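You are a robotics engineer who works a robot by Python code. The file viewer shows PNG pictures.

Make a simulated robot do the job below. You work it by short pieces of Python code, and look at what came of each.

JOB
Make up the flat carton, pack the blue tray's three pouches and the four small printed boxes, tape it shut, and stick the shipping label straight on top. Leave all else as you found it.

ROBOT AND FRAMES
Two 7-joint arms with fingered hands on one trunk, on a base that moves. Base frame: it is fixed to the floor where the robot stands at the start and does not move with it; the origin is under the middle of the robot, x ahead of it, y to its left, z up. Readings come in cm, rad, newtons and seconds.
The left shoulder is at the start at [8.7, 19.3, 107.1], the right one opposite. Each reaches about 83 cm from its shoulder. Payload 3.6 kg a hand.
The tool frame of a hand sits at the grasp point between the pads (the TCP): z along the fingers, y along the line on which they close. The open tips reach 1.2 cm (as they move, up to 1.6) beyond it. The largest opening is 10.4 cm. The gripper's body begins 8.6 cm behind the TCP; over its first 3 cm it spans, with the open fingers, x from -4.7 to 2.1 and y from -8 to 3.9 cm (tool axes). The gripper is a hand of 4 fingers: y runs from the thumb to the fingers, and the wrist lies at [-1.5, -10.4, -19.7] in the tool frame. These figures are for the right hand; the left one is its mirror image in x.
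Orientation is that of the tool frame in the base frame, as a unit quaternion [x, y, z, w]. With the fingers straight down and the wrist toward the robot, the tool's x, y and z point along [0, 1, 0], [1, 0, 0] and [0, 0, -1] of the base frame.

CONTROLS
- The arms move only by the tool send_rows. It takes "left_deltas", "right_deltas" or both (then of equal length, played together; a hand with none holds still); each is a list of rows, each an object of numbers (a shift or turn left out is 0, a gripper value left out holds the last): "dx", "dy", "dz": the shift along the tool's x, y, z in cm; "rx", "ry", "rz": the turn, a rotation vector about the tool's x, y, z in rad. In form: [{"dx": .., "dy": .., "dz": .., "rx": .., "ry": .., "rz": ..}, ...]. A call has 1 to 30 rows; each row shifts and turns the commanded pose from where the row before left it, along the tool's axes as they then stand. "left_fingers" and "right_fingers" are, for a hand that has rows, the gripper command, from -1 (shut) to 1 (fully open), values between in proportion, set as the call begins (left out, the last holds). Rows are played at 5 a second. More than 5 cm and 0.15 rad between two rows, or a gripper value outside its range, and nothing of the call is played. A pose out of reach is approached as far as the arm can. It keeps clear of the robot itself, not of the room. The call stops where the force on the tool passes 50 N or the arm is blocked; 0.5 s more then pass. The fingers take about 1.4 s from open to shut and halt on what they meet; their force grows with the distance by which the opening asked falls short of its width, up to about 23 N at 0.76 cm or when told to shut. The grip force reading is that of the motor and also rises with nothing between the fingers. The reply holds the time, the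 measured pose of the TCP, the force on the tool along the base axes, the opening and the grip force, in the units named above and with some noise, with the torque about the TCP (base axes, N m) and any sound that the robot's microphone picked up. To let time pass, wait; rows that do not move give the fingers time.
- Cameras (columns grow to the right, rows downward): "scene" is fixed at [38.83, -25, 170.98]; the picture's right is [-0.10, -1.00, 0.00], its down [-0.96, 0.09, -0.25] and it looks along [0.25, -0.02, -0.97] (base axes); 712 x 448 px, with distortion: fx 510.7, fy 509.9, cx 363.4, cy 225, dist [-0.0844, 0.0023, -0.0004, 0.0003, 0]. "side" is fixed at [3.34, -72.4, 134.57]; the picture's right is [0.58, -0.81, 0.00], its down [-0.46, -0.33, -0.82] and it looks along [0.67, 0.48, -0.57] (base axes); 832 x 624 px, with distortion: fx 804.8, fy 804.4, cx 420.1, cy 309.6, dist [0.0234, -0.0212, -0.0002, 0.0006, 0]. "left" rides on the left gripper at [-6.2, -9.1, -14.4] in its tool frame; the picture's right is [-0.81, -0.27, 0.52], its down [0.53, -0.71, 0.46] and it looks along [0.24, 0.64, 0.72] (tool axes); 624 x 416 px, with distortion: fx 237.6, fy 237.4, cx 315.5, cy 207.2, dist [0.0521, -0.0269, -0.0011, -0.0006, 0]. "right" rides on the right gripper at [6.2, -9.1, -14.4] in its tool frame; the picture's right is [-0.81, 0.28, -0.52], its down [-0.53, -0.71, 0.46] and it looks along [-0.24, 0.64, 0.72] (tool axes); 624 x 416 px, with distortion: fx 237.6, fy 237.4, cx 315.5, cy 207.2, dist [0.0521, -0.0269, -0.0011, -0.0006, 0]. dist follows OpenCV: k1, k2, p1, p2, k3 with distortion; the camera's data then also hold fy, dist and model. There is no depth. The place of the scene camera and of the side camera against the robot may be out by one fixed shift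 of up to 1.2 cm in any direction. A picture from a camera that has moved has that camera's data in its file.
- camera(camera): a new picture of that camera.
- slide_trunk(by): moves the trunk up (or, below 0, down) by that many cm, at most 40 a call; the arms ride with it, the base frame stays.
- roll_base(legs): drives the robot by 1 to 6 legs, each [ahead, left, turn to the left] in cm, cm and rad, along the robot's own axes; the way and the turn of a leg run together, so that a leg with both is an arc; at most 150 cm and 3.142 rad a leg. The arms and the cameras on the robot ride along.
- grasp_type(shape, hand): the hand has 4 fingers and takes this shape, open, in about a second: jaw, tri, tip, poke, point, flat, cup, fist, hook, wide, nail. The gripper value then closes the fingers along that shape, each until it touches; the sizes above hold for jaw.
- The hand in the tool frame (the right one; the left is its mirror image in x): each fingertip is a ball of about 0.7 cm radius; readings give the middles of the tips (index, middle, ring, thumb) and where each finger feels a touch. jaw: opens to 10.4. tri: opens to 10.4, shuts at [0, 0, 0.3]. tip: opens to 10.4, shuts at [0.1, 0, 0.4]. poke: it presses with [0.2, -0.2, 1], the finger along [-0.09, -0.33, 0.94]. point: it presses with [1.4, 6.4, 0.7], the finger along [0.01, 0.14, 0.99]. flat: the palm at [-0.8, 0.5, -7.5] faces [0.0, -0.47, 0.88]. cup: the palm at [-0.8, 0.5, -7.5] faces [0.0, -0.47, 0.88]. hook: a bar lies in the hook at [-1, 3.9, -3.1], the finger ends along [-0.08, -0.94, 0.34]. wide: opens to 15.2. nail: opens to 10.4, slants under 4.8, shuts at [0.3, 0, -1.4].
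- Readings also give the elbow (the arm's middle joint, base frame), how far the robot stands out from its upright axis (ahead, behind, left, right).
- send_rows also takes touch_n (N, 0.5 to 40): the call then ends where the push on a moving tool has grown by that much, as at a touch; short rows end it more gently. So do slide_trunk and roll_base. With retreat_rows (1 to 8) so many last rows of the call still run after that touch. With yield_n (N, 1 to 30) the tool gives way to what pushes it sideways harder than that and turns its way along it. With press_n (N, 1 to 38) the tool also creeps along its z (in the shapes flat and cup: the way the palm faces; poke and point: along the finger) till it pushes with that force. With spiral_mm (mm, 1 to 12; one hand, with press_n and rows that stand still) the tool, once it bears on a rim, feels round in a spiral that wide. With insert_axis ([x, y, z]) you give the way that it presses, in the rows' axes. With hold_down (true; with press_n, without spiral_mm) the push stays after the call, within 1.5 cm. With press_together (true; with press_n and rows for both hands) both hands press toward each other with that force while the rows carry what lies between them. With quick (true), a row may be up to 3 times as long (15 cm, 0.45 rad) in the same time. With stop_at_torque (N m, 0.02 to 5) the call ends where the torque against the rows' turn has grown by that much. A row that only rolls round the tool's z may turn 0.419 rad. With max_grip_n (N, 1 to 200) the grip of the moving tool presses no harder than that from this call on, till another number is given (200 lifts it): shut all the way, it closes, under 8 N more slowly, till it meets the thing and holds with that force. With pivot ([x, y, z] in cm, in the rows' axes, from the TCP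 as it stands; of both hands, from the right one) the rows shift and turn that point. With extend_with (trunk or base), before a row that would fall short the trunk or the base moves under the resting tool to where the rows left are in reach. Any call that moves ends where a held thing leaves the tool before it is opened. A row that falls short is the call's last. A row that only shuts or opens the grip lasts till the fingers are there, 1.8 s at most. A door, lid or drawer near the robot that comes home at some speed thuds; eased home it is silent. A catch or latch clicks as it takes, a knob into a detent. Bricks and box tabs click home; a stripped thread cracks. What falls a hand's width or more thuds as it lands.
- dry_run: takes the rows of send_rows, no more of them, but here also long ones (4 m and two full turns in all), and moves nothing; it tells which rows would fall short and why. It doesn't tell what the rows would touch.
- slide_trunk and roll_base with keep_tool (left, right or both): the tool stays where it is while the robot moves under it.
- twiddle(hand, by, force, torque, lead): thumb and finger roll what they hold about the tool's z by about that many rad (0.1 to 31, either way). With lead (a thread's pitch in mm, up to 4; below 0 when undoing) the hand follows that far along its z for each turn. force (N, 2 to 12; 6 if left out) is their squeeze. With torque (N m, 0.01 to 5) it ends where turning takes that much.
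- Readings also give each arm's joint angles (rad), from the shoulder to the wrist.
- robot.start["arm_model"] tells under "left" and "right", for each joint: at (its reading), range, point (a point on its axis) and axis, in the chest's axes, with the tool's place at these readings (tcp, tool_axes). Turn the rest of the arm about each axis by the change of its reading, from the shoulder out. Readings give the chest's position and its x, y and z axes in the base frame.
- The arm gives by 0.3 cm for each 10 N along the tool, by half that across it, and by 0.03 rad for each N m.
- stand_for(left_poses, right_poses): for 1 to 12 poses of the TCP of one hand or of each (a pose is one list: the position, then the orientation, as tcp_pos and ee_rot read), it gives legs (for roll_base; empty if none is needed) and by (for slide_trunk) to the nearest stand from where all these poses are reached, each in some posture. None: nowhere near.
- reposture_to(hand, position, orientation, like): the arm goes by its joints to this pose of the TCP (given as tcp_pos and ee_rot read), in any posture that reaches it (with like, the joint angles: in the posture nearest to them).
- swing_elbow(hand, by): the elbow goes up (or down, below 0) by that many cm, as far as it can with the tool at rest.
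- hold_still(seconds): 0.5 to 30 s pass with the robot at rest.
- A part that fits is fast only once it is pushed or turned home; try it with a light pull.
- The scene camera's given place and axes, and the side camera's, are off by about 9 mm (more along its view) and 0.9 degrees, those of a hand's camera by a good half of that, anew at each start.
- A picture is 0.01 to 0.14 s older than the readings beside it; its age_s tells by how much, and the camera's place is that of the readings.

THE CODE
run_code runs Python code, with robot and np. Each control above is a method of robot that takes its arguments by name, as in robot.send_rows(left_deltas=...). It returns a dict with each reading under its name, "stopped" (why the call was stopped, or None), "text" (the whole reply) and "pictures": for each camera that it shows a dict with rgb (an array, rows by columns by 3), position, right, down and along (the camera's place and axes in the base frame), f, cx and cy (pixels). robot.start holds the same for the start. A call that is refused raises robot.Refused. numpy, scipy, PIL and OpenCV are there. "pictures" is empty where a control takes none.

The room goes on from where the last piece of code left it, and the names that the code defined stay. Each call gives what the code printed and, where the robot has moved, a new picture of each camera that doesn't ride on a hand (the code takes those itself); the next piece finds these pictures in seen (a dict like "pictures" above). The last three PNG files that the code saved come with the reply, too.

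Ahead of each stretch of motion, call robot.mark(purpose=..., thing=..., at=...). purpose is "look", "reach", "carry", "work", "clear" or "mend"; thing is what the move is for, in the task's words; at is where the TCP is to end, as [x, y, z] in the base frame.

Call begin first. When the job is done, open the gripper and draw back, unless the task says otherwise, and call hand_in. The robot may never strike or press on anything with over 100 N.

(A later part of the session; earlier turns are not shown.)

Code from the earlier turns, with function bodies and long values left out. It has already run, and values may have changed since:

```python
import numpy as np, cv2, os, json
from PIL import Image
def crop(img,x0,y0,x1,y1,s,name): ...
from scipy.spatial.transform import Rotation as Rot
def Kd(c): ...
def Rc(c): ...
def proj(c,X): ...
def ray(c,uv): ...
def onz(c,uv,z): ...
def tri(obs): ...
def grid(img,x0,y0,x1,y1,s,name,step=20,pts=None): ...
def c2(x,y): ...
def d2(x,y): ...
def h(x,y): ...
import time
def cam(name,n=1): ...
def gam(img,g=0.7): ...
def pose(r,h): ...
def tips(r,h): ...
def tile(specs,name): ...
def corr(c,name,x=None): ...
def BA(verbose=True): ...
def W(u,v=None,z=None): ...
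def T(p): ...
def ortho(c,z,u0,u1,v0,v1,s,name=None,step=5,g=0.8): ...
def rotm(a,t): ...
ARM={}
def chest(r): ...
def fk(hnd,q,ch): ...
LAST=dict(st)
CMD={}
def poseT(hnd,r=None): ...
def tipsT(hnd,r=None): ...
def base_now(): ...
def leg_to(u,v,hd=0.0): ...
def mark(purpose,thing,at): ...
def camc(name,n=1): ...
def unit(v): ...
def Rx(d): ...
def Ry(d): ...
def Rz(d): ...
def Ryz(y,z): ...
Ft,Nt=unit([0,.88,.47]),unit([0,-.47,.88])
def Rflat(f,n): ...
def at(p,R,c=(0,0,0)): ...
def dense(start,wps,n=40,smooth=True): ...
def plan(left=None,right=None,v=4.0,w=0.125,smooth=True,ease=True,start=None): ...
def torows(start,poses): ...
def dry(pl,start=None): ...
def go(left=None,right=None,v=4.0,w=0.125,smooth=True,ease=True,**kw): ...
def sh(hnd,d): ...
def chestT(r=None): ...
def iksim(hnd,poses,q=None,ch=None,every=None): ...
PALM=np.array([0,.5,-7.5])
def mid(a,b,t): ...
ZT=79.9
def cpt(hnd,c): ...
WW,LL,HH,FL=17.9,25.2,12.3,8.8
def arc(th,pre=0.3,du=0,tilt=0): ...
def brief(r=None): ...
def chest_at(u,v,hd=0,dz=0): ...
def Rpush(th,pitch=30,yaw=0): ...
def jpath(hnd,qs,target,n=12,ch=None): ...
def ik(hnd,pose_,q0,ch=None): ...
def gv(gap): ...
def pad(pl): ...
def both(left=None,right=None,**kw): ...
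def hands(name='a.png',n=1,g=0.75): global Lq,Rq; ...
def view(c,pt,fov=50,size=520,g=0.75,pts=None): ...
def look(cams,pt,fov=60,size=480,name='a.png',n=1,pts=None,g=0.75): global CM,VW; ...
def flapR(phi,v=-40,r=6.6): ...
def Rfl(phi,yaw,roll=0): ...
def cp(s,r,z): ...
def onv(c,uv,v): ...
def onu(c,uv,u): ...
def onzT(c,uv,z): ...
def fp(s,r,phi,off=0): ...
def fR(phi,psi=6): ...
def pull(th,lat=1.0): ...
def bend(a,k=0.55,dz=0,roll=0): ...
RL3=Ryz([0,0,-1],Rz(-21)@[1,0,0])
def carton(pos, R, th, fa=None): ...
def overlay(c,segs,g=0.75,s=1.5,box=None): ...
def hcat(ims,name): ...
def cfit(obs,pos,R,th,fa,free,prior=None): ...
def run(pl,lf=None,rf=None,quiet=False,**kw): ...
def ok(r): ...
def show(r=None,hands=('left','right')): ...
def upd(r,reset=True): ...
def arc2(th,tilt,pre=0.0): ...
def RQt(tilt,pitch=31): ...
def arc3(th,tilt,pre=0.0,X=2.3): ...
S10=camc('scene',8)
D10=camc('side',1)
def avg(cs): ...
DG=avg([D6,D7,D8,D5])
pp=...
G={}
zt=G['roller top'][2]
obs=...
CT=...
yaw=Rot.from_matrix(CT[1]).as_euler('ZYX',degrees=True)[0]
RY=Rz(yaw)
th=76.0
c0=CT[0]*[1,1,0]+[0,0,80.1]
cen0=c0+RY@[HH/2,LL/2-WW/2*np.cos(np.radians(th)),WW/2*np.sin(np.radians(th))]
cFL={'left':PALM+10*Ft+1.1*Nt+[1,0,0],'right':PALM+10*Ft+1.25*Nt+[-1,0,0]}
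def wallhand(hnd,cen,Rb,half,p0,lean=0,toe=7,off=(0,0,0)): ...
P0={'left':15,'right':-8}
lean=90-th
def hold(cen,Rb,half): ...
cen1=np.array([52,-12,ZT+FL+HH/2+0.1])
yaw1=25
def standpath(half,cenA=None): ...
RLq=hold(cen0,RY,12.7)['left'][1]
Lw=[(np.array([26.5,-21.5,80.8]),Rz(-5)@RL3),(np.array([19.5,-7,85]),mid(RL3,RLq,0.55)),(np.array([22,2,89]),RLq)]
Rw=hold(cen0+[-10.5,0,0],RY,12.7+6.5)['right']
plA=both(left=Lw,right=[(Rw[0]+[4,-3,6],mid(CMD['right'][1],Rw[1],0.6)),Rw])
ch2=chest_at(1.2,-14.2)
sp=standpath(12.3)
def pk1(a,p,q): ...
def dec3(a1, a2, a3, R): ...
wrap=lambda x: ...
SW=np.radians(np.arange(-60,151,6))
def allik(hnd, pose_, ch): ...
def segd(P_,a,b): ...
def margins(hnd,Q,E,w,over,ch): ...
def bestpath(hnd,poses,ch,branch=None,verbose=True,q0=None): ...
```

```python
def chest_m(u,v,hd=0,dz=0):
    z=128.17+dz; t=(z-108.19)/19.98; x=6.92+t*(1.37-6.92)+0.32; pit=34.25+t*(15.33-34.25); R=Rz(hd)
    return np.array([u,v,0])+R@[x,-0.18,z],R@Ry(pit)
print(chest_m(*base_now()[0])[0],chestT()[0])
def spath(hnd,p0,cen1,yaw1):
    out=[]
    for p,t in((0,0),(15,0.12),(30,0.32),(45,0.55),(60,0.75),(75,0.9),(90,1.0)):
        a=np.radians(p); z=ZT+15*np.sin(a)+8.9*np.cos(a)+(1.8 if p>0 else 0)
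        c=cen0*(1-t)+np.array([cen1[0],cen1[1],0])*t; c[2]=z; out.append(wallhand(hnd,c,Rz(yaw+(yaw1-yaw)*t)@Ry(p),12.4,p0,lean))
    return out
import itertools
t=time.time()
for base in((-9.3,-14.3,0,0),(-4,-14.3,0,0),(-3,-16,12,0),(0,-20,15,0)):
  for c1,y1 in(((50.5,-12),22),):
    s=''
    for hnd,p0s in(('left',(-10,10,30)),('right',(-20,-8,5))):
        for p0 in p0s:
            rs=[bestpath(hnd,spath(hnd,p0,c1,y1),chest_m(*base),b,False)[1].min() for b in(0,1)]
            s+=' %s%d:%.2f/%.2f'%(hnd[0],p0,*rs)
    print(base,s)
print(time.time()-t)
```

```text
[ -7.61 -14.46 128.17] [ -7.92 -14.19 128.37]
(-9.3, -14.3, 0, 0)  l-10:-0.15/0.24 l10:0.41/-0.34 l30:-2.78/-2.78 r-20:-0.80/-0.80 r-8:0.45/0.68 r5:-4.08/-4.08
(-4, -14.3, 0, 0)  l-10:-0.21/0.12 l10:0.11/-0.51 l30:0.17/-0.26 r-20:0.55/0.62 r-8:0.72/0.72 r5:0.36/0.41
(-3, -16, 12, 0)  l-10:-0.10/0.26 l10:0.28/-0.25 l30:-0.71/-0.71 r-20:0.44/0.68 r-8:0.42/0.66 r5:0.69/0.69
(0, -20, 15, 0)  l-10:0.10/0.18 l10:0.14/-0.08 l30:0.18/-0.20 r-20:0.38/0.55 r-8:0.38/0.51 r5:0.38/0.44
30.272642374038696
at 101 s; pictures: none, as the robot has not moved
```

```python
chN=chestT(); cen1=(51.2,-12); yaw1=22
for p0 in(5,12,20): bestpath('left',spath('left',p0,cen1,yaw1),chN,0,7)
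bestpath('left',spath('left',-10,cen1,yaw1),chN,1,7)
bestpath('right',spath('right',-10,cen1,yaw1),chN,0,7);
```

```text
left cost 1.0 minmargin 0.35
   0 [-0.05  0.23 -0.43  1.88 -1.11 -0.34  2.63] sw 18 m 0.35 elb [-13.  11.  98.] wr [12. -2. 93.]
   1 [ 0.24  0.54 -0.68  2.21 -0.37 -0.92  2.39] sw 42 m 0.61 elb [ -5.  20. 100.] wr [ 15.  -1. 104.]
   2 [ 0.52  0.61 -0.66  2.28  0.14 -1.24  2.38] sw 48 m 0.47 elb [  3.  22. 103.] wr [ 20.   0. 113.]
   3 [ 0.78  0.61 -0.6   2.16  0.59 -1.42  2.39] sw 48 m 0.59 elb [  9.  22. 106.] wr [ 26.   2. 119.]
   4 [ 0.99  0.61 -0.61  1.91  0.94 -1.49  2.39] sw 48 m 0.51 elb [ 13.  22. 110.] wr [ 33.   4. 122.]
   5 [ 1.16  0.57 -0.67  1.58  1.21 -1.54  2.33] sw 48 m 0.47 elb [ 17.  20. 113.] wr [ 40.   7. 123.]
   6 [ 1.31  0.48 -0.75  1.16  1.42 -1.59  2.2 ] sw 48 m 0.41 elb [ 20.  18. 115.] wr [ 47.   9. 121.]
left cost 0.9 minmargin 0.39
   0 [ 0.05  0.37 -0.6   1.97 -0.83 -0.6   2.56] sw 30 m 0.45 elb [-10.  15.  98.] wr [13. -3. 96.]
   1 [ 0.31  0.53 -0.67  2.25 -0.2  -1.08  2.36] sw 42 m 0.53 elb [ -2.  19. 100.] wr [ 16.  -2. 107.]
   2 [ 0.62  0.6  -0.65  2.26  0.29 -1.36  2.41] sw 48 m 0.52 elb [  5.  21. 103.] wr [ 22.   0. 115.]
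   3 [ 0.93  0.67 -0.7   2.08  0.76 -1.44  2.5 ] sw 54 m 0.50 elb [ 12.  23. 109.] wr [ 28.   2. 120.]
   4 [ 1.14  0.65 -0.74  1.8   1.11 -1.48  2.45] sw 54 m 0.53 elb [ 15.  22. 113.] wr [ 36.   5. 123.]
   5 [ 1.3   0.58 -0.81  1.43  1.37 -1.53  2.33] sw 54 m 0.48 elb [ 18.  20. 116.] wr [ 43.   7. 123.]
   6 [ 1.44  0.44 -0.9   0.91  1.57 -1.62  2.14] sw 54 m 0.39 elb [ 22.  16. 118.] wr [ 50.  10. 121.]
left cost 1.1 minmargin 0.28
   0 [ 0.15  0.44 -0.68  2.05 -0.59 -0.81  2.5 ] sw 36 m 0.50 elb [-7. 17. 99.] wr [14. -3. 99.]
   1 [ 0.47  0.58 -0.74  2.26 -0.02 -1.25  2.46] sw 48 m 0.50 elb [  2.  21. 102.] wr [ 18.  -2. 110.]
   2 [ 0.73  0.58 -0.64  2.2   0.46 -1.48  2.45] sw 48 m 0.53 elb [  8.  21. 105.] wr [ 24.   0. 117.]
   3 [ 1.03  0.64 -0.72  1.97  0.91 -1.5   2.52] sw 54 m 0.48 elb [ 14.  22. 111.] wr [ 31.   3. 122.]
   4 [ 1.23  0.61 -0.77  1.64  1.23 -1.54  2.44] sw 54 m 0.47 elb [ 17.  21. 114.] wr [ 39.   5. 124.]
   5 [ 1.38  0.51 -0.85  1.22  1.46 -1.6   2.29] sw 54 m 0.41 elb [ 20.  19. 117.] wr [ 46.   8. 123.]
   6 [ 1.57  0.26 -0.95  0.45  1.6  -1.72  1.97] sw 54 m 0.28 elb [ 24.  11. 122.] wr [ 53.  10. 120.]
left cost 1.4 minmargin 0.24
   0 [-0.06  0.13 -0.32  1.63  0.42  0.33  0.89] sw 12 m 0.24 elb [-13.   8.  98.] wr [12. -1. 87.]
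   1 [-0.08  0.16 -0.3   2.07 -0.31 -0.34  1.78] sw 12 m 0.27 elb [-14.   9.  98.] wr [13. -0. 98.]
   2 [ 0.13  0.32 -0.37  2.25 -0.05 -0.88  1.9 ] sw 24 m 0.53 elb [-7. 14. 98.] wr [ 17.   1. 107.]
   3 [ 0.42  0.4  -0.37  2.25  0.27 -1.26  2.02] sw 30 m 0.52 elb [ 1. 16. 99.] wr [ 22.   2. 114.]
   4 [ 0.69  0.49 -0.41  2.1   0.62 -1.44  2.19] sw 36 m 0.56 elb [  8.  19. 103.] wr [ 28.   4. 119.]
   5 [ 0.93  0.57 -0.51  1.86  0.95 -1.47  2.28] sw 42 m 0.54 elb [ 13.  21. 108.] wr [ 34.   6. 121.]
   6 [ 1.08  0.53 -0.56  1.54  1.19 -1.51  2.23] sw 42 m 0.49 elb [ 16.  20. 111.] wr [ 41.   9. 121.]
right cost 1.0 minmargin 0.43
   0 [ 0.55  0.03  0.32  0.77  1.95 -1.37 -0.5 ] sw -12 m 0.43 elb [  5. -35.  99.] wr [ 28. -41.  82.]
   1 [ 0.36  0.09  0.16  1.44  1.71 -1.04  0.19] sw 0 m 0.49 elb [ -0. -37.  97.] wr [ 28. -42.  94.]
   2 [ 0.44  0.17  0.07  1.65  1.34 -1.03  0.81] sw 6 m 0.58 elb [  2. -39.  98.] wr [ 31. -41. 103.]
   3 [ 0.63  0.26 -0.04  1.66  1.12 -1.19  1.26] sw 12 m 0.66 elb [  8. -41. 101.] wr [ 35. -40. 111.]
   4 [ 0.88  0.3  -0.18  1.51  1.05 -1.37  1.53] sw 18 m 0.64 elb [ 14. -42. 105.] wr [ 40. -38. 116.]
   5 [ 1.14  0.28 -0.34  1.2   1.06 -1.5   1.64] sw 24 m 0.50 elb [ 19. -41. 111.] wr [ 46. -36. 120.]
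   6 [ 1.46  0.16 -0.5   0.62  1.09 -1.55  1.57] sw 30 m 0.46 elb [ 24. -37. 119.] wr [ 53. -34. 121.]
at 101 s; pictures: none, as the robot has not moved
```

```python
P0={'left':10,'right':-10}
def hold(cen,Rb,half): return {k:wallhand(k,cen,Rb,half,P0[k],lean) for k in P0}
RLq=hold(cen0,RY,12.7)['left'][1]
def near_q(hnd,pose_,sw,ch,qref=None,b=0):
    Q,E,w,ov=allik(hnd,pose_,ch); i=np.argmin(np.abs(np.degrees(SW)-sw)); return Q[i,b],margins(hnd,Q,E,w,ov,ch)[i,b]
HP={'left':np.array([[0,2,1],[3,2,1],[0,-2.5,1],[0,4.5,-6],[4.5,4,-6],[-2,-5.5,-8],[-6.2,-9.1,-14.4]])}
def clearance(poses,hnd='left'):
    out=[]
    for p,R in poses:
        Xc=(p+HP[hnd]@R.T-c0)@RY; lo=np.array([-8.8,-4.5,0]); hi=np.array([21,25.5,21]); out.append(np.linalg.norm(np.maximum(0,np.maximum(lo-Xc,Xc-hi)),axis=1).min())
    return np.round(out,0)
pa=(np.array([24,-20.5,81.5]),RL3); qa=ik('left',pa,LAST['left_joint angles'])[0]; print(qa)
for pb in([20,0,90],[21,4,90],[23,5,90]):
  for sw in(36,48):
    qb,m=near_q('left',(np.array(pb,float),RLq),sw,chN); F=[fk('left',qa+(qb-qa)*t,chN) for t in np.linspace(0,1,13)]
    print(pb,sw,qb,round(m,2),clearance([f[:2] for f in F]),[f[0].round(0).tolist() for f in F[::3]],'elb v max',max(f[2][3][1] for f in F).round(0))
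```

```text
[ 0.99  0.25 -2.08  1.77 -0.41 -1.38 -1.3 ]
[20, 0, 90] 36 [-0.54  0.49 -0.26  2.17 -1.5  -0.33 -3.1 ] -0.1 [4. 7. 8. 8. 7. 5. 3. 2. 0. 0. 0. 1. 5.] [[24.0, -20.0, 82.0], [22.0, -26.0, 87.0], [25.0, -21.0, 92.0], [25.0, -11.0, 92.0], [20.0, -0.0, 90.0]] elb v max 19.0
[20, 0, 90] 48 [-0.47  0.66 -0.41  2.17 -1.45 -0.52 -3.06] -0.05 [4. 6. 7. 7. 6. 5. 3. 2. 1. 0. 0. 2. 5.] [[24.0, -20.0, 82.0], [22.0, -24.0, 86.0], [24.0, -19.0, 89.0], [23.0, -9.0, 90.0], [20.0, -0.0, 90.0]] elb v max 23.0
[21, 4, 90] 36 [-0.57  0.42 -0.06  2.14 -1.62 -0.14 -2.94] 0.07 [4. 7. 8. 7. 5. 3. 1. 0. 0. 0. 0. 2. 7.] [[24.0, -20.0, 82.0], [24.0, -27.0, 89.0], [28.0, -21.0, 94.0], [27.0, -9.0, 94.0], [21.0, 4.0, 90.0]] elb v max 18.0
[21, 4, 90] 48 [-0.55  0.6  -0.19  2.14 -1.53 -0.33 -2.94] 0.06 [4. 6. 7. 7. 5. 3. 1. 0. 0. 0. 0. 3. 7.] [[24.0, -20.0, 82.0], [23.0, -25.0, 87.0], [26.0, -18.0, 91.0], [26.0, -7.0, 91.0], [21.0, 4.0, 90.0]] elb v max 22.0
[23, 5, 90] 36 [-0.51  0.43 -0.04  2.12 -1.32 -0.11  3.09] -0.08 [4. 5. 6. 6. 5. 3. 0. 0. 0. 0. 0. 2. 7.] [[24.0, -20.0, 82.0], [23.0, -25.0, 84.0], [26.0, -22.0, 86.0], [27.0, -10.0, 88.0], [23.0, 5.0, 90.0]] elb v max 18.0
[23, 5, 90] 48 [-0.49  0.61 -0.17  2.12 -1.42 -0.29 -3.01] -0.01 [4. 6. 7. 6. 4. 2. 0. 0. 0. 0. 0. 3. 7.] [[24.0, -20.0, 82.0], [24.0, -25.0, 87.0], [27.0, -18.0, 90.0], [27.0, -6.0, 91.0], [23.0, 5.0, 90.0]] elb v max 22.0
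at 101 s; pictures: none, as the robot has not moved
```

```python
print('table left edge',onzT(S10,(49,372),79.9),onzT(S10,(93,175),79.9),'wall shade',onzT(S10,(45.5,372),79.9))
Rw=hold(cen0,RY,12.7+3.5)['right']
mark('clear','flat carton',[23,-19,83])
r=ok(run({'left':[CMD['left']]},lf=gv(2.6),quiet=True))
mark('reach','flat carton',Rw[0])
pl=both(left=[(np.array([28,-22.3,80.4]),RL3),(np.array([22.5,-18,83]),Rx(-15)@RL3)],right=[(Rw[0]+[2,-4,5],mid(CMD['right'][1],Rw[1],0.55)),Rw])
r=ok(run(pl)); r=upd(robot.swing_elbow(hand='left',by=-8),reset=False); show(r,('left',))
Q,E,w,ov=allik('left',poseT('left'),chestT()); d=np.abs(Q-LAST['left_joint angles']).max(-1); print('sw',np.degrees(SW[np.unravel_index(d.argmin(),d.shape)[0]]))
```

```text
table left edge [37.26 37.89 79.9 ] [74.35 36.92 79.9 ] wall shade [37.19 38.56 79.9 ]
t 105.5 
L p [ 22.55 -18.12  82.69] y [ 0.   -0.26 -0.97] z [ 0.94 -0.34  0.09] F [0.1 0.3 0.3] M [ 0.01 -0.02  0.02] gap 2.61 0.0 elb [ 12.  15. 104.] q [ 0.97  0.39 -2.11  1.87 -0.65 -1.28 -1.04] touch 
R p [ 39.96 -26.82  89.82] y [ 1.   -0.04  0.07] z [0.02 0.96 0.29] F [-0.1  1.  -0.3] M [-0.05  0.    0.  ] gap 9.61 0.0 elb [  7. -39. 100.] q [ 0.62  0.17  0.13  0.61  2.18 -1.37 -0.56] touch 
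t 107.2 
L p [ 22.57 -18.12  82.71] y [-0.   -0.26 -0.97] z [ 0.93 -0.35  0.09] F [0.  0.  0.6] M [-0.02  0.01 -0.01] gap 2.61 0.0 elb [-6. 16. 98.] q [ 0.23  0.46 -1.22  1.87 -0.82 -0.77 -1.67] touch 
  > left hand out of reach, approached as far as the arm can: row 1
sw 48.00000000000001
at 107 s; pictures: scene, side
```

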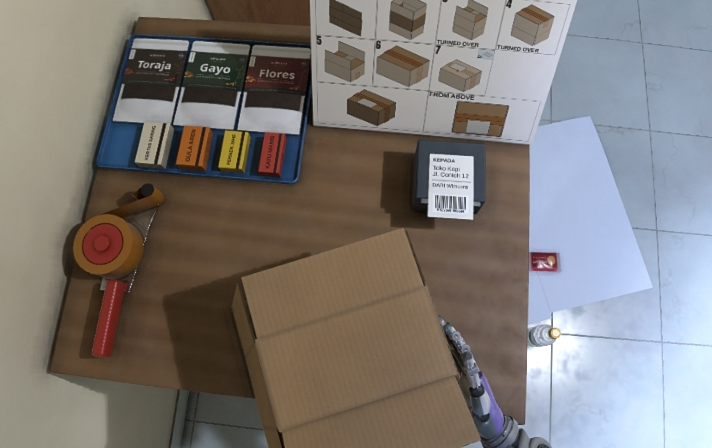

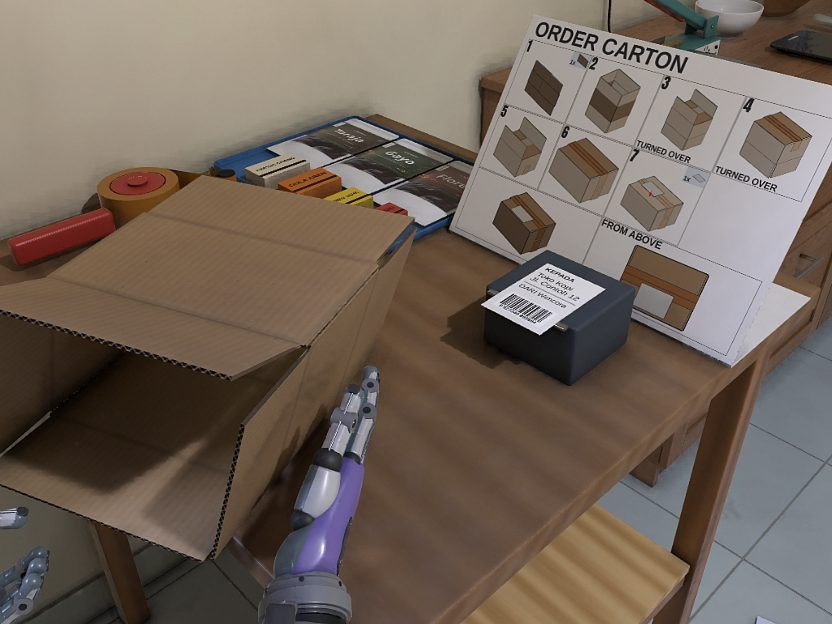

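```python
AX7=np.array([0,0.602,0.7986])
def rollpath(Ra,Rb,ts,axes=None,turn=None):
    # swing the hand axis and roll about it; turn: +1/-1 forces the roll direction
    def sw(a,b): 
        c=np.cross(a,b); n=np.linalg.norm(c); return np.eye(3) if n<1e-9 else rotm(c/n,np.arctan2(n,a@b))
    aa=[Ra@AX7]+[unit(x) for x in (axes or [])]+[Rb@AX7]; Rs=[Ra]
    for a,b in zip(aa[:-1],aa[1:]): Rs.append(sw(a,b)@Rs[-1])
    ang=Rot.from_matrix(Rs[-1].T@Rb).as_rotvec()@unit(AX7)
    if turn and ang*turn<0: ang+=turn*2*np.pi
    print('roll',np.degrees(ang).round(0)); return [R@rotm(unit(AX7),ang*t) for R,t in zip(Rs[1:],ts)]
RLpre=wallhand('left',cen0,RY,12.7,22,lean)[1]
Rs=rollpath(CMD['left'][1],RLpre,[0.3,0.6,0.85,1],[(0.62,-0.4,-0.65),(0.6,-0.3,-0.72),(0.75,-0.22,-0.6)],turn=-1)
Lw=list(zip(np.array([[19,-11,85],[18,-3,87],[21,2.5,88],[26,3.5,88.5]],float),Rs))
pl=plan(left=Lw,w=0.14); print(len(pl['left']),clearance(pl['left'][::2])); bestpath('left',pl['left'][::2],chestT(),q0=np.array(LAST['left_joint angles']),verbose=6); dry(pl);
```

```text
roll -267.0
35 [5. 5. 5. 5. 5. 5. 3. 3. 2. 1. 2. 4. 5. 6. 7. 6. 5. 5.]
left cost 4.4 minmargin 0.10
   0 [ 0.26  0.48 -1.26  1.89 -0.81 -0.81 -1.58] sw 48 m 0.12 elb [-5. 17. 99.] wr [  3. -10.  92.]
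   3 [ 0.36  0.58 -1.36  2.14 -0.57 -1.05 -0.88] sw 54 m 0.10 elb [ -3.  20. 100.] wr [ 3. -8. 98.]
   6 [ 0.16  0.66 -1.02  2.33 -0.3  -1.03 -0.38] sw 48 m 0.30 elb [ -7.  22. 102.] wr [  5.  -4. 102.]
   10 [-0.17  0.65 -0.43  2.45  0.1  -1.01  0.28] sw 42 m 0.13 elb [-14.  23. 104.] wr [  7.   4. 106.]
   13 [-0.41  0.6  -0.09  2.37  0.24 -0.69  0.88] sw 42 m 0.28 elb [-20.  22. 106.] wr [  6.  10. 103.]
   17 [-0.39  0.23  0.03  2.15  0.28 -0.37  1.46] sw 18 m 0.51 elb [-22.  12. 102.] wr [ 6. 10. 97.]
every row is in reach
at 107 s; pictures: scene, side
```

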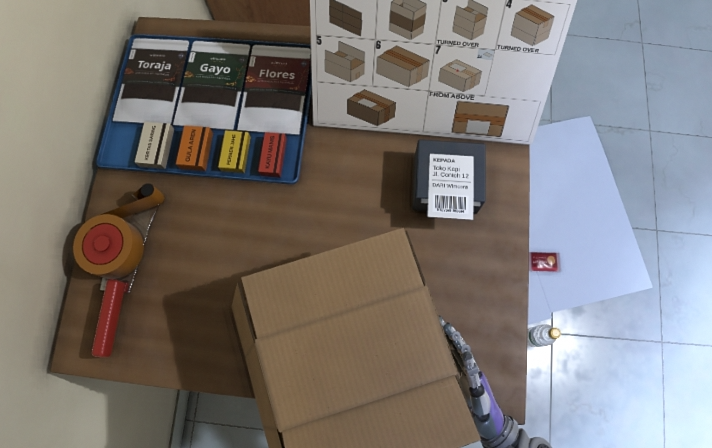

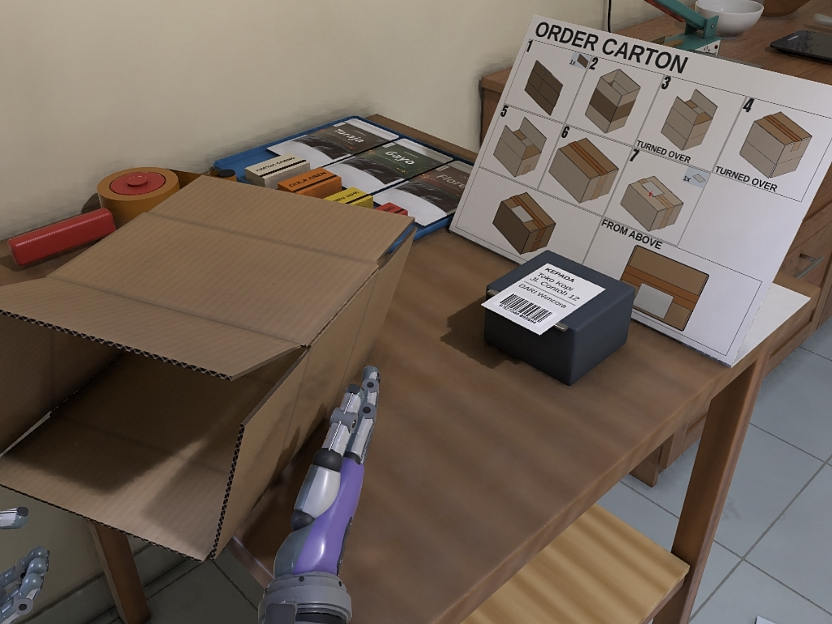

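```python
Lw=list(zip(np.array([[18.5,-10.5,85],[16.8,-1,86.5],[20,4,88],[26,3.5,88.5]],float),Rs))
pl=plan(left=Lw,w=0.145); print(clearance(pl['left'][::2]))
mark('reach','flat carton',hold(cen0,RY,12.7)['left'][0])
r=ok(run(pl)); r=upd(robot.grasp_type(shape='flat',hand='left'),reset=False)
S9=camc('scene',2);D9=camc('side',2)
obs=[(S9,'c3f',(428,287)),(D9,'c3f',(379,266)),(S9,'Cf1',(404,228)),(D9,'Cf1',(414,217)),(S9,'Cf0',(241,276)),(D9,'Cf0',(202,175)),(S9,'c2f',(254,339)),(S9,'c2n',(280,431)),(S9,'c3n',(458,375)),(D9,'c3n',(307,347)),(D9,'Cn1',(230,379)),(S9,'Bf0',(232,305)),(D9,'Dn1',(213,559)),(D9,'Dn0',(243,425))]
CT=cfit(obs,CT[0],CT[1],76,{'Cn':23},['Cn']); pts,sg=carton(*CT)
print(tipsT('left'),tipsT('right'))
hcat([overlay(S9,sg,s=2,box=(160,200,520,448)),overlay(D9,sg,s=1.1,box=(0,130,620,624))],'a.png')
```

```text
[5. 5. 5. 5. 5. 5. 4. 3. 3. 4. 4. 7. 8. 9. 8. 7. 5.]
t 115.0 
L p [26.04  3.5  88.37] y [ 0.65  0.72 -0.26] z [ 0.63 -0.69 -0.36] F [-0.2 -0.3  0.2] M [0.07 0.   0.01] gap 2.61 0.0 elb [-22.   9. 102.] q [-0.38  0.12  0.09  2.15  0.47 -0.42  1.2 ] touch 
pos [ 41.16 -25.02  80.46] ypr [21.04 -1.3   0.18] theta 71.9 {'Cn': 21.4} res [0.5 1.4 2.4 1.8 4.3 2.1 2.2 1.1 2.2 0.1 6.4 2.1 5.1 1.7]
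[[31.29 11.24 87.72]
 [31.21 12.25 85.35]
 [29.48 11.31 83.92]
 [28.61 10.38 92.73]] [[ 49.46 -29.95  90.89]
 [ 50.57 -28.75  88.88]
 [ 50.02 -28.54  86.69]
 [ 45.3  -32.71  92.71]]
at 116 s; pictures: scene, side, a.png
```

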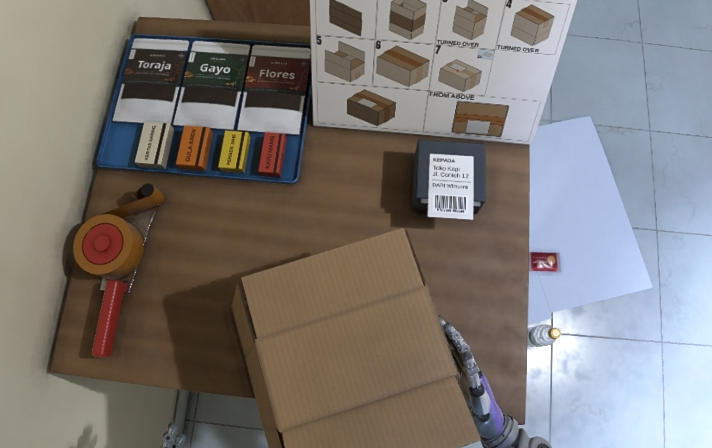

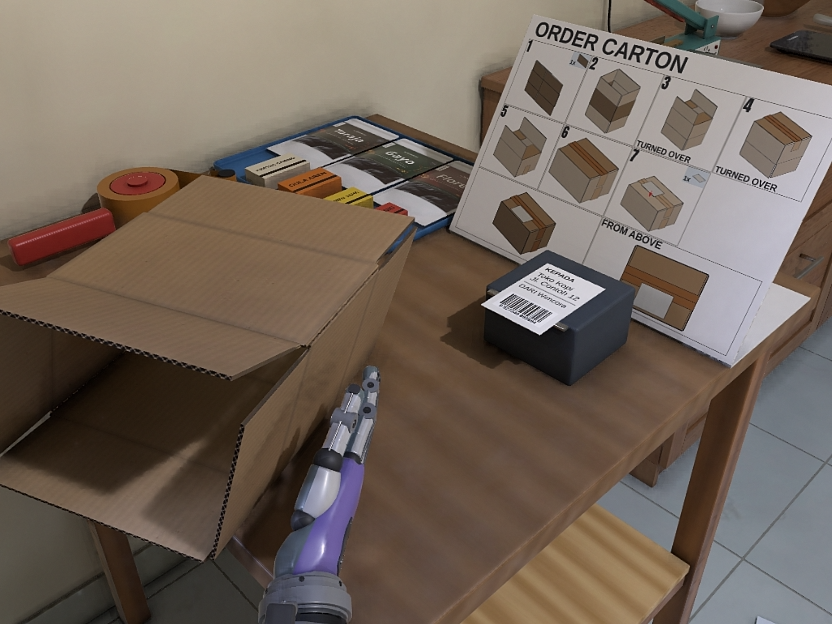

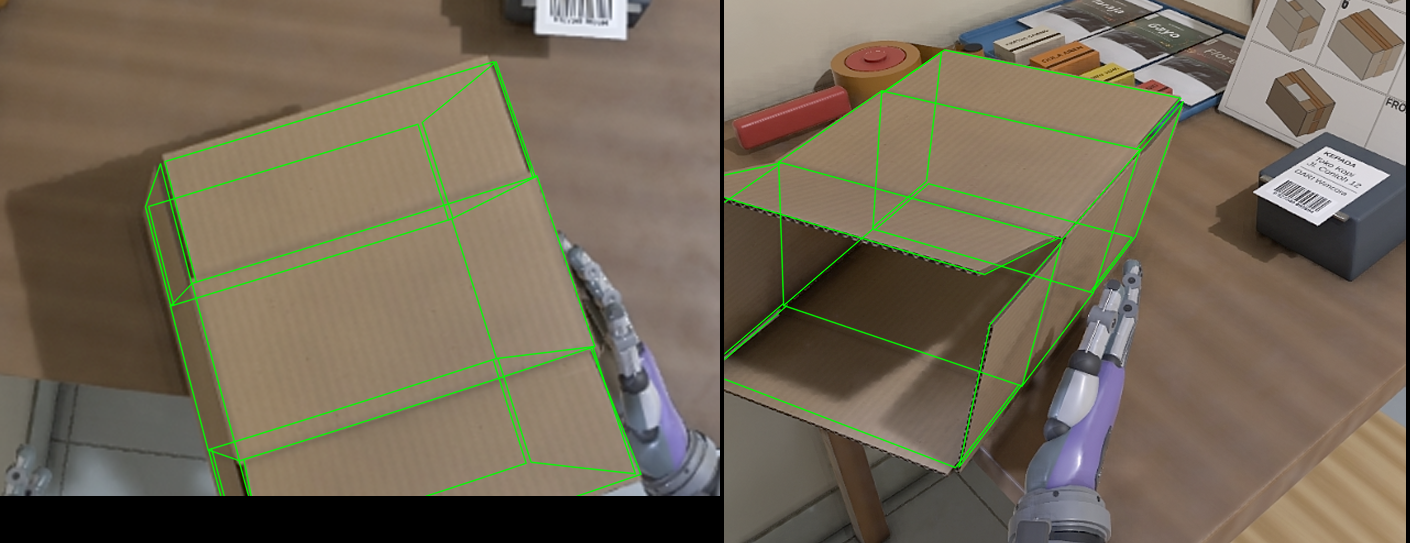

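```python
yaw=21.0; RY=Rz(yaw); th=73.0; lean=15; c0=np.array([41.1,-25.05,80.1])
cen0=c0+RY@[HH/2,LL/2-WW/2*np.cos(np.radians(th)),WW/2*np.sin(np.radians(th))]; print(cen0)
cen1=np.array([51.2,-12,0]); yaw1=22
def standpath(half):
    out=[]
    for p,t in((0,0),(12,0.08),(30,0.30),(50,0.58),(70,0.85),(90,1.0)):
        a=np.radians(p); z=ZT+15*np.sin(a)+8.9*np.cos(a)+(1.8 if 0<p<90 else 1.0)
        c=cen0*(1-t)+cen1*t; c[2]=z; out.append(hold(c,Rz(yaw+(yaw1-yaw)*t)@Ry(p),half))
    return out
h1=hold(cen0,RY,13.9); h2=hold(cen0,RY,12.3); sp=standpath(12.3)
hl=wallhand('left',cen0,RY,17.5,14,lean,off=(-2,0,0))
plA=both(left=[hl,h1['left']],right=[h1['right']]); stA={k:h1[k] for k in h1}
plB=plan(left=[h2['left']]+[s['left'] for s in sp],right=[h2['right']]+[s['right'] for s in sp],start=stA,v=3.5,w=0.11)
dry({k:plA[k]+plB[k] for k in plA})
mark('reach','flat carton',h2['left'][0])
r=ok(run(plA,quiet=True))
r=go(left=[hold(cen0,RY,11.6)['left']],right=[hold(cen0,RY,11.6)['right']],v=0.25,ease=False,touch_n=4.5)
for k in P0: print(k,RY.T@(cpt(k,cFL[k])-cen0),LAST[k+'_fingertips'])
```

```text
[ 43.26 -13.53  88.66]
every row is in reach
t 121.0 stopped: stopped in row 10 (left hand): the force on the tool changed by as much as was asked; the commanded pose now l
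L p [34.02 -9.61 89.38] y [ 0.71  0.71 -0.06] z [ 0.66 -0.69 -0.31] F [-0.9  2.8  0.6] M [0.07 0.05 0.23] gap 0.0 0.1 elb [-13.  10.  97.] q [-0.04  0.18 -0.42  1.93 -0.78 -0.44  2.28] touch [[-1.28, 9.36, -1.87], [1.05, 10.6, -1.51], [3.28, 9.67, -1.89], None]
R p [ 39.09 -23.52  89.59] y [ 1.   -0.05  0.07] z [0.03 0.95 0.3 ] F [ 0.6 -3.3  0.3] M [ 0.01  0.02 -0.29] gap 9.61 0.0 elb [  5. -37.  99.] q [ 0.55  0.1   0.13  0.74  2.17 -1.3  -0.56] touch [[1.1, 9.4, -1.9], [-1.06, 10.4, -1.5], None, None]
left [-0.05 12.39 -0.21] [[-1.24, 9.6, -2.42], [1.11, 10.71, -1.94], [3.31, 9.81, -2.39], [-3.99, 5.7, -4.75]]
right [  0.05 -12.59   0.06] [[1.06, 9.53, -2.45], [-1.05, 10.61, -1.95], [-3.28, 9.68, -2.38], [4.09, 5.65, -4.67]]
at 121 s; pictures: scene, side
```

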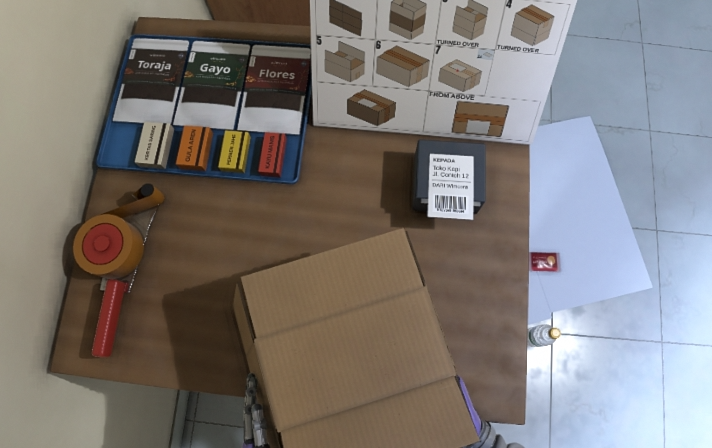

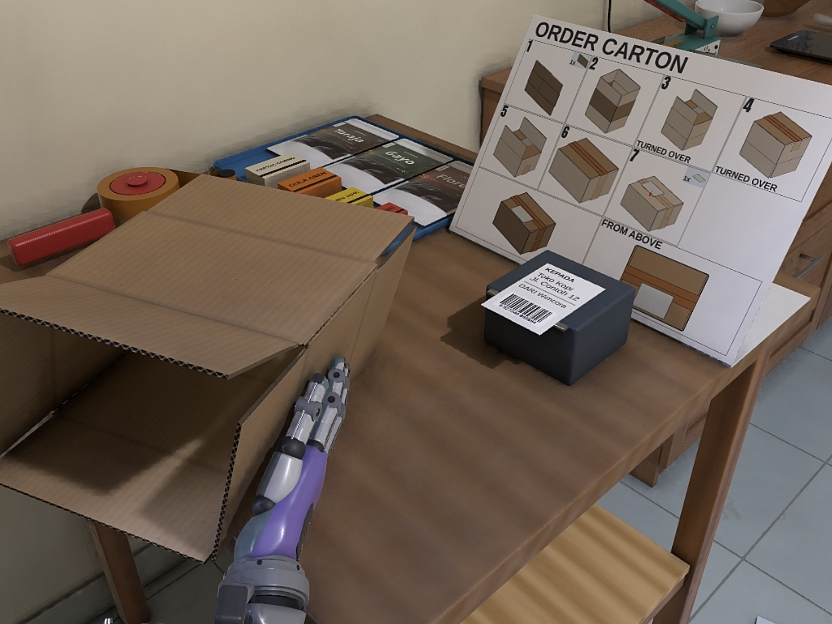

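```python
import inspect
cs=camc('scene',2); cd=camc('side',2)
Image.fromarray(np.vstack([cv2.resize(gam(cs['rgb'],0.8),(1068,672)),cv2.resize(gam(cd['rgb'],0.8),(1068,801))])).save('a.png')
print(cen0,cen1,yaw,yaw1,RY,P0,lean,cFL,PALM,Ft,Nt)
print(CMD); brief()
```

```text
[ 43.26 -13.53  88.66] [ 51.2 -12.    0. ] 21.0 22 [[ 0.93 -0.36  0.  ]
 [ 0.36  0.93  0.  ]
 [ 0.    0.    1.  ]] {'left': 10, 'right': -10} 15 {'left': array([ 1.  ,  8.8 , -1.82]), 'right': array([-1.  ,  8.73, -1.69])} [ 0.   0.5 -7.5] [0.   0.88 0.47] [ 0.   -0.47  0.88]
{'left': (array([34.02, -9.61, 89.38]), array([[-0.26,  0.71,  0.66],
       [ 0.18,  0.71, -0.69],
       [-0.95, -0.06, -0.31]])), 'right': (array([ 39.09, -23.52,  89.59]), array([[-0.08,  1.  ,  0.03],
       [-0.3 , -0.05,  0.95],
       [ 0.95,  0.07,  0.3 ]]))}
t 121.0 FL [-0.9  2.8  0.6] FR [ 0.6 -3.3  0.3] L [[-1.28, 9.36, -1.87], [1.05, 10.6, -1.51], [3.28, 9.67, -1.89], None] R [[1.1, 9.4, -1.9], [-1.06, 10.4, -1.5], None, None] stopped in row 10 (left hand): the force on the tool changed by as much as was asked; the commanded pose now lies on the row's line, as far along as the tool got []
at 121 s; pictures: a.png
```

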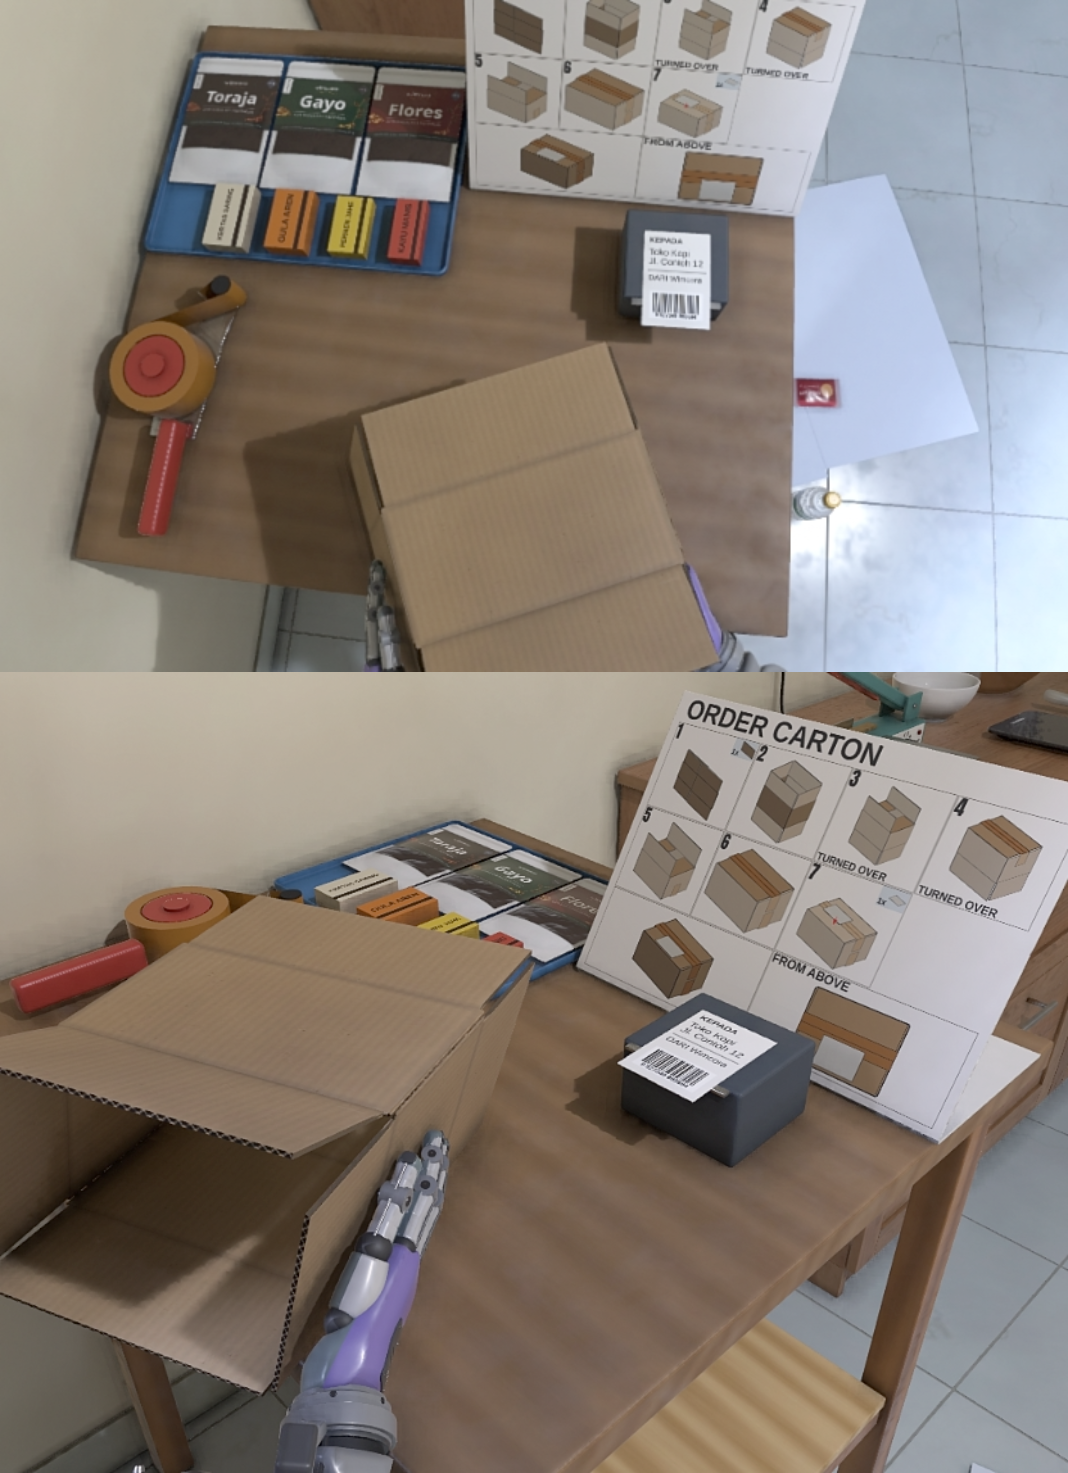

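```python
sp=standpath(12.15)
mark('carry','carton',sp[-1]['right'][0])
h0=hold(cen0,RY,12.15)
r=ok(go(left=[h0['left']],right=[h0['right']],quiet=True)); brief()
FLn=T(r['left_force']); FRn=T(r['right_force'])
if np.linalg.norm(FLn)>4.0 and np.linalg.norm(FRn)>4.0:
    pl=plan(left=[s['left'] for s in sp],right=[s['right'] for s in sp],v=3.5,w=0.11)
    print(len(pl['left']))
    r=run(pl); brief()
```

```text
t 121.7 FL [-3.   6.6  0.2] FR [ 1.4 -5.5  0. ] L [[-1.11, 9.37, -2.02], [1.11, 10.47, -1.6], [3.32, 9.52, -1.91], None] R [[1.2, 9.45, -1.99], [-0.99, 10.42, -1.51], [-3.34, 9.71, -1.94], None] None []
16
t 125.4 
L p [ 49.39  -5.29 103.16] y [-0.21  0.35 -0.91] z [ 0.04 -0.93 -0.36] F [-2.2  5.9 -0.5] M [ 0.5   0.18 -0.1 ] gap 9.6 0.1 elb [ 21.  12. 114.] q [ 1.29  0.27 -0.41  0.94  1.11 -1.83  2.06] touch [[-1.23, 9.41, -1.84], [1.04, 10.43, -1.41], [3.29, 9.52, -1.76], None]
R p [ 55.   -18.67 103.44] y [ 0.21 -0.35 -0.91] z [-0.06  0.93 -0.37] F [ 2.7 -5.3 -0.9] M [-0.49 -0.23  0.07] gap 0.01 0.0 elb [ 24. -38. 119.] q [ 1.49  0.21 -0.75  0.61  1.29 -1.46  1.6 ] touch [None, [-1.03, 10.62, -1.53], [-3.2, 9.54, -1.96], None]
t 125.4 FL [-2.2  5.9 -0.5] FR [ 2.7 -5.3 -0.9] L [[-1.23, 9.41, -1.84], [1.04, 10.43, -1.41], [3.29, 9.52, -1.76], None] R [None, [-1.03, 10.62, -1.53], [-3.2, 9.54, -1.96], None] None []
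at 125 s; pictures: scene, side
```

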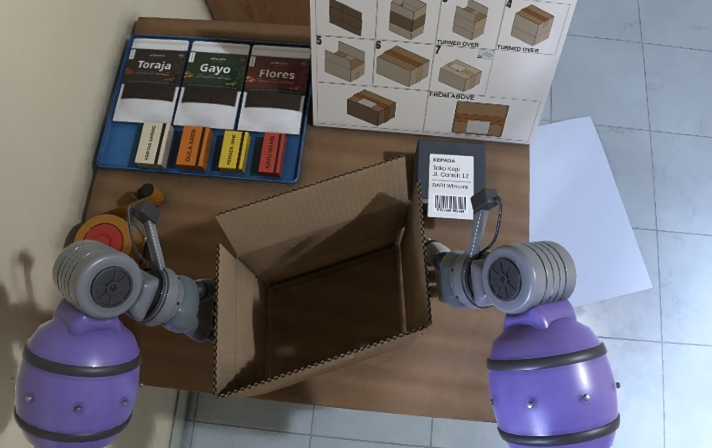

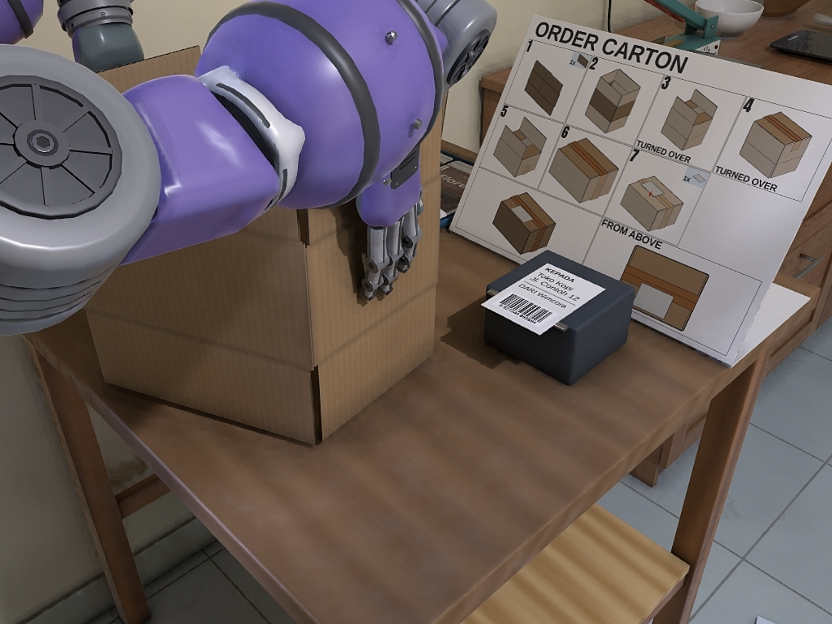

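```python
cs=camc('scene',3); cd=camc('side',3)
tile([(gam(cs['rgb'],0.7),190,130,460,420,3.6,20,None)],'a.png')
tile([(gam(cd['rgb'],0.7),60,30,470,470,2.4,20,None)],'b.png')
```

```text
at 126 s; pictures: a.png, b.png
```

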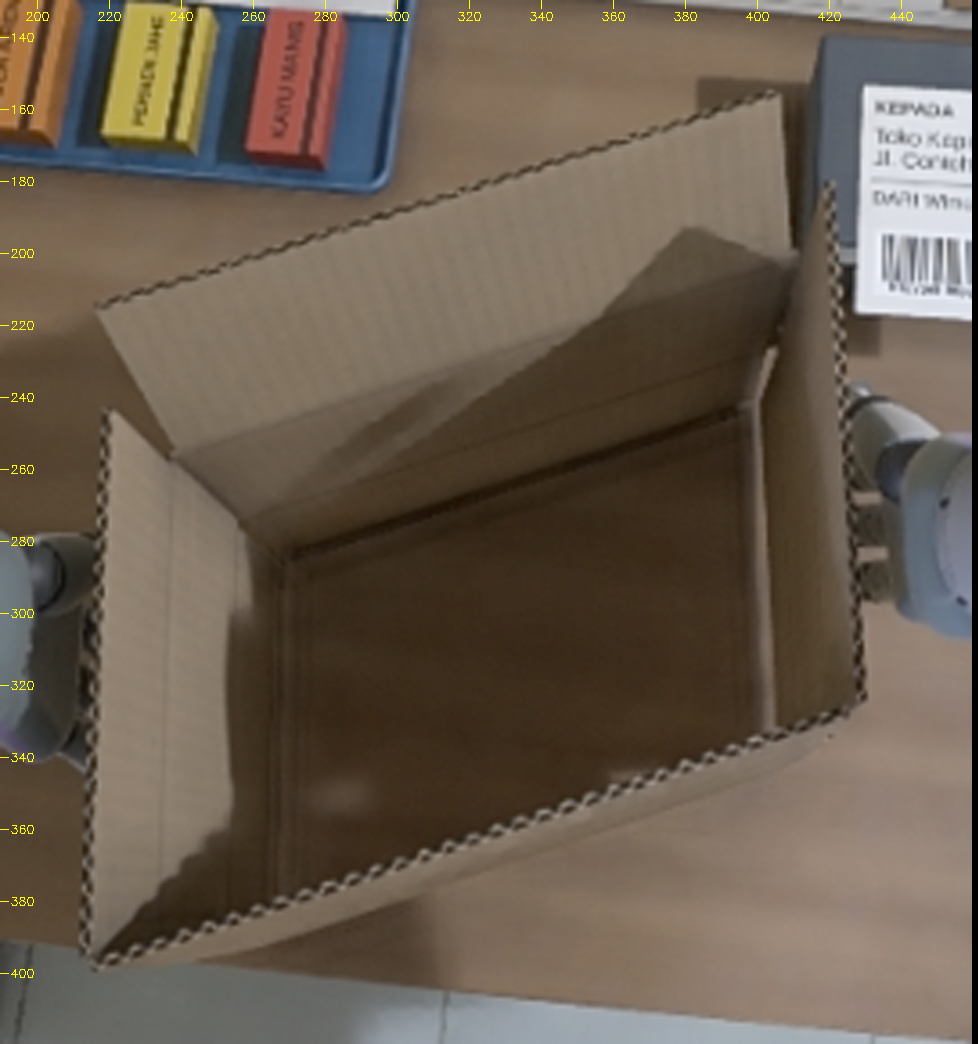

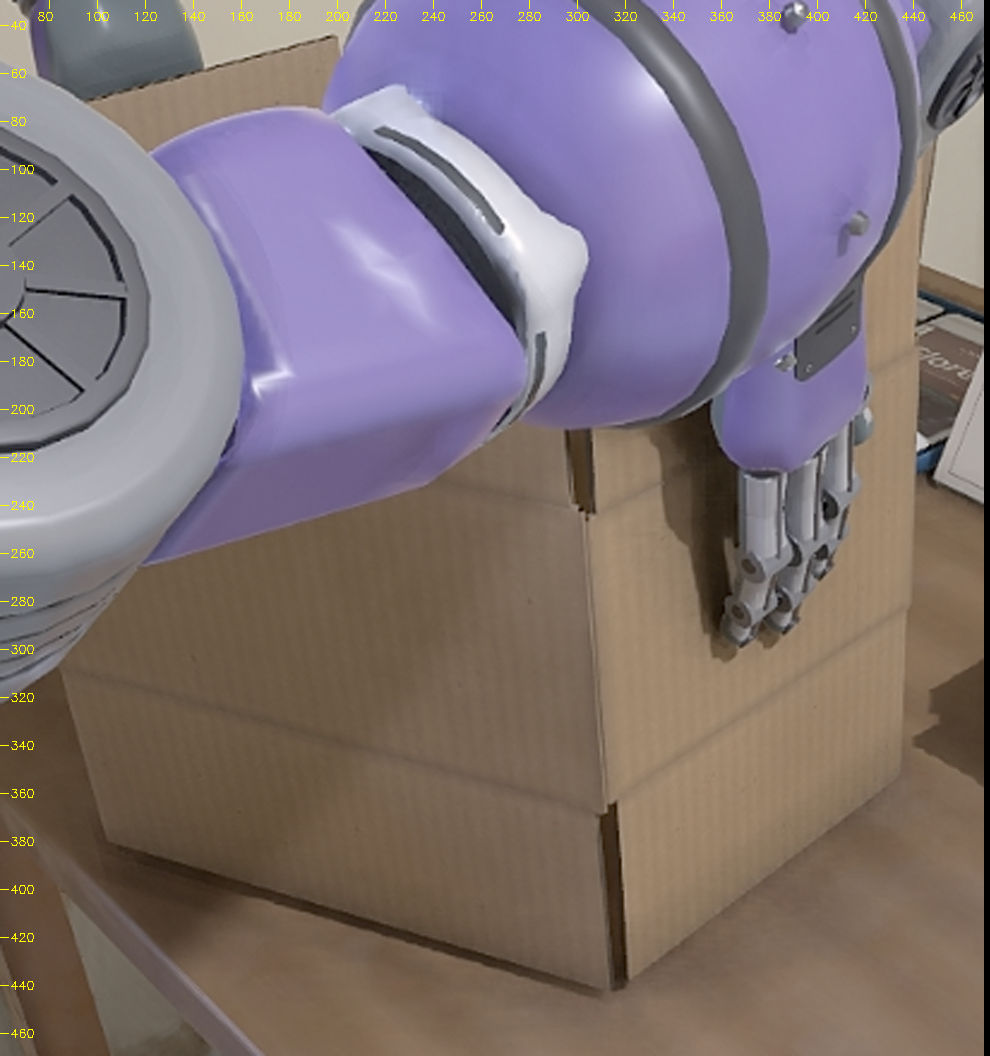

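```python
obs=[(cs,'An0',(427,325)),(cs,'An1',(215.5,398)),(cs,'Bn0',(213,396)),(cs,'Bn1',(219,244)),(cs,'Cn0',(216.5,215)),(cs,'Cn1',(405.5,155.5)),(cs,'Dn0',(420,181)),(cs,'Dn1',(429,324)),(cs,'c2n',(237,257)),
(cd,'c0n',(304,243)),(cd,'c0f',(312,366)),(cd,'Af0',(313,442)),(cd,'Df1',(321,438)),(cd,'Df0',(434,353)),(cd,'Af1',(106,380)),(cd,'c1f',(86,309)),(cd,'c3f',(439,282)),(cd,'Bn1',(200,44))]
R0=Rz(22)@Ry(90)
CT=cfit(obs,np.array([48,-27,102.]),R0,76,{'Cn':22,'An':5},['An','Bn','Cn','Dn','Af','Df'])
P,S=carton(*CT)
for k in P: print(k,P[k].round(1),end='; ')
print(CT[1])
Image.fromarray(np.vstack([overlay(cs,S,s=1.4)[:, :996],overlay(cd,S,s=1.2)[:, :996]])).save('a.png')
```

```text
pos [ 47.63 -24.74 102.27] ypr [-166.85   88.87  171.18] theta 73.5 {'Cn': 25.4, 'An': -0.2, 'Bn': 0.2, 'Dn': 0.9, 'Af': 3.4, 'Df': -1.0} res [2.7 0.9 0.6 0.4 0.3 0.4 0.4 0.4 1.  0.2 2.3 1.9 0.6 0.2 2.2 4.4 1.1 3. ]
c0n [ 47.6 -24.7 102.3]; c0f [ 47.4 -24.8  90. ]; c1n [ 38.2  -1.4 102.3]; c1f [38.  -1.4 90. ]; c2n [ 56.    0.4 102. ]; c2f [55.8  0.3 89.7]; c3n [ 65.4 -23.  101.9]; c3f [ 65.2 -23.1  89.6]; An0 [ 47.7 -24.4 111.1]; An1 [ 38.5  -1.6 111.1]; Af0 [ 46.6 -24.7  81.2]; Af1 [37.4 -1.9 81.3]; Bn0 [ 38.7  -1.3 111.1]; Bn1 [ 55.9   0.4 110.8]; Bf0 [38.1 -1.4 81.2]; Bf1 [55.3  0.2 80.9]; Cn0 [ 59.8   1.5 109.9]; Cn1 [ 69.  -21.3 109.8]; Cf0 [55.7 -0.  80.9]; Cf1 [ 64.9 -22.8  80.8]; Dn0 [ 65.3 -23.1 110.7]; Dn1 [ 48.1 -24.8 111.1]; Df0 [ 64.7 -23.   80.8]; Df1 [ 47.5 -24.7  81.2]; [[-0.02 -0.37  0.93]
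 [-0.    0.93  0.37]
 [-1.    0.   -0.02]]
at 126 s; pictures: a.png
```

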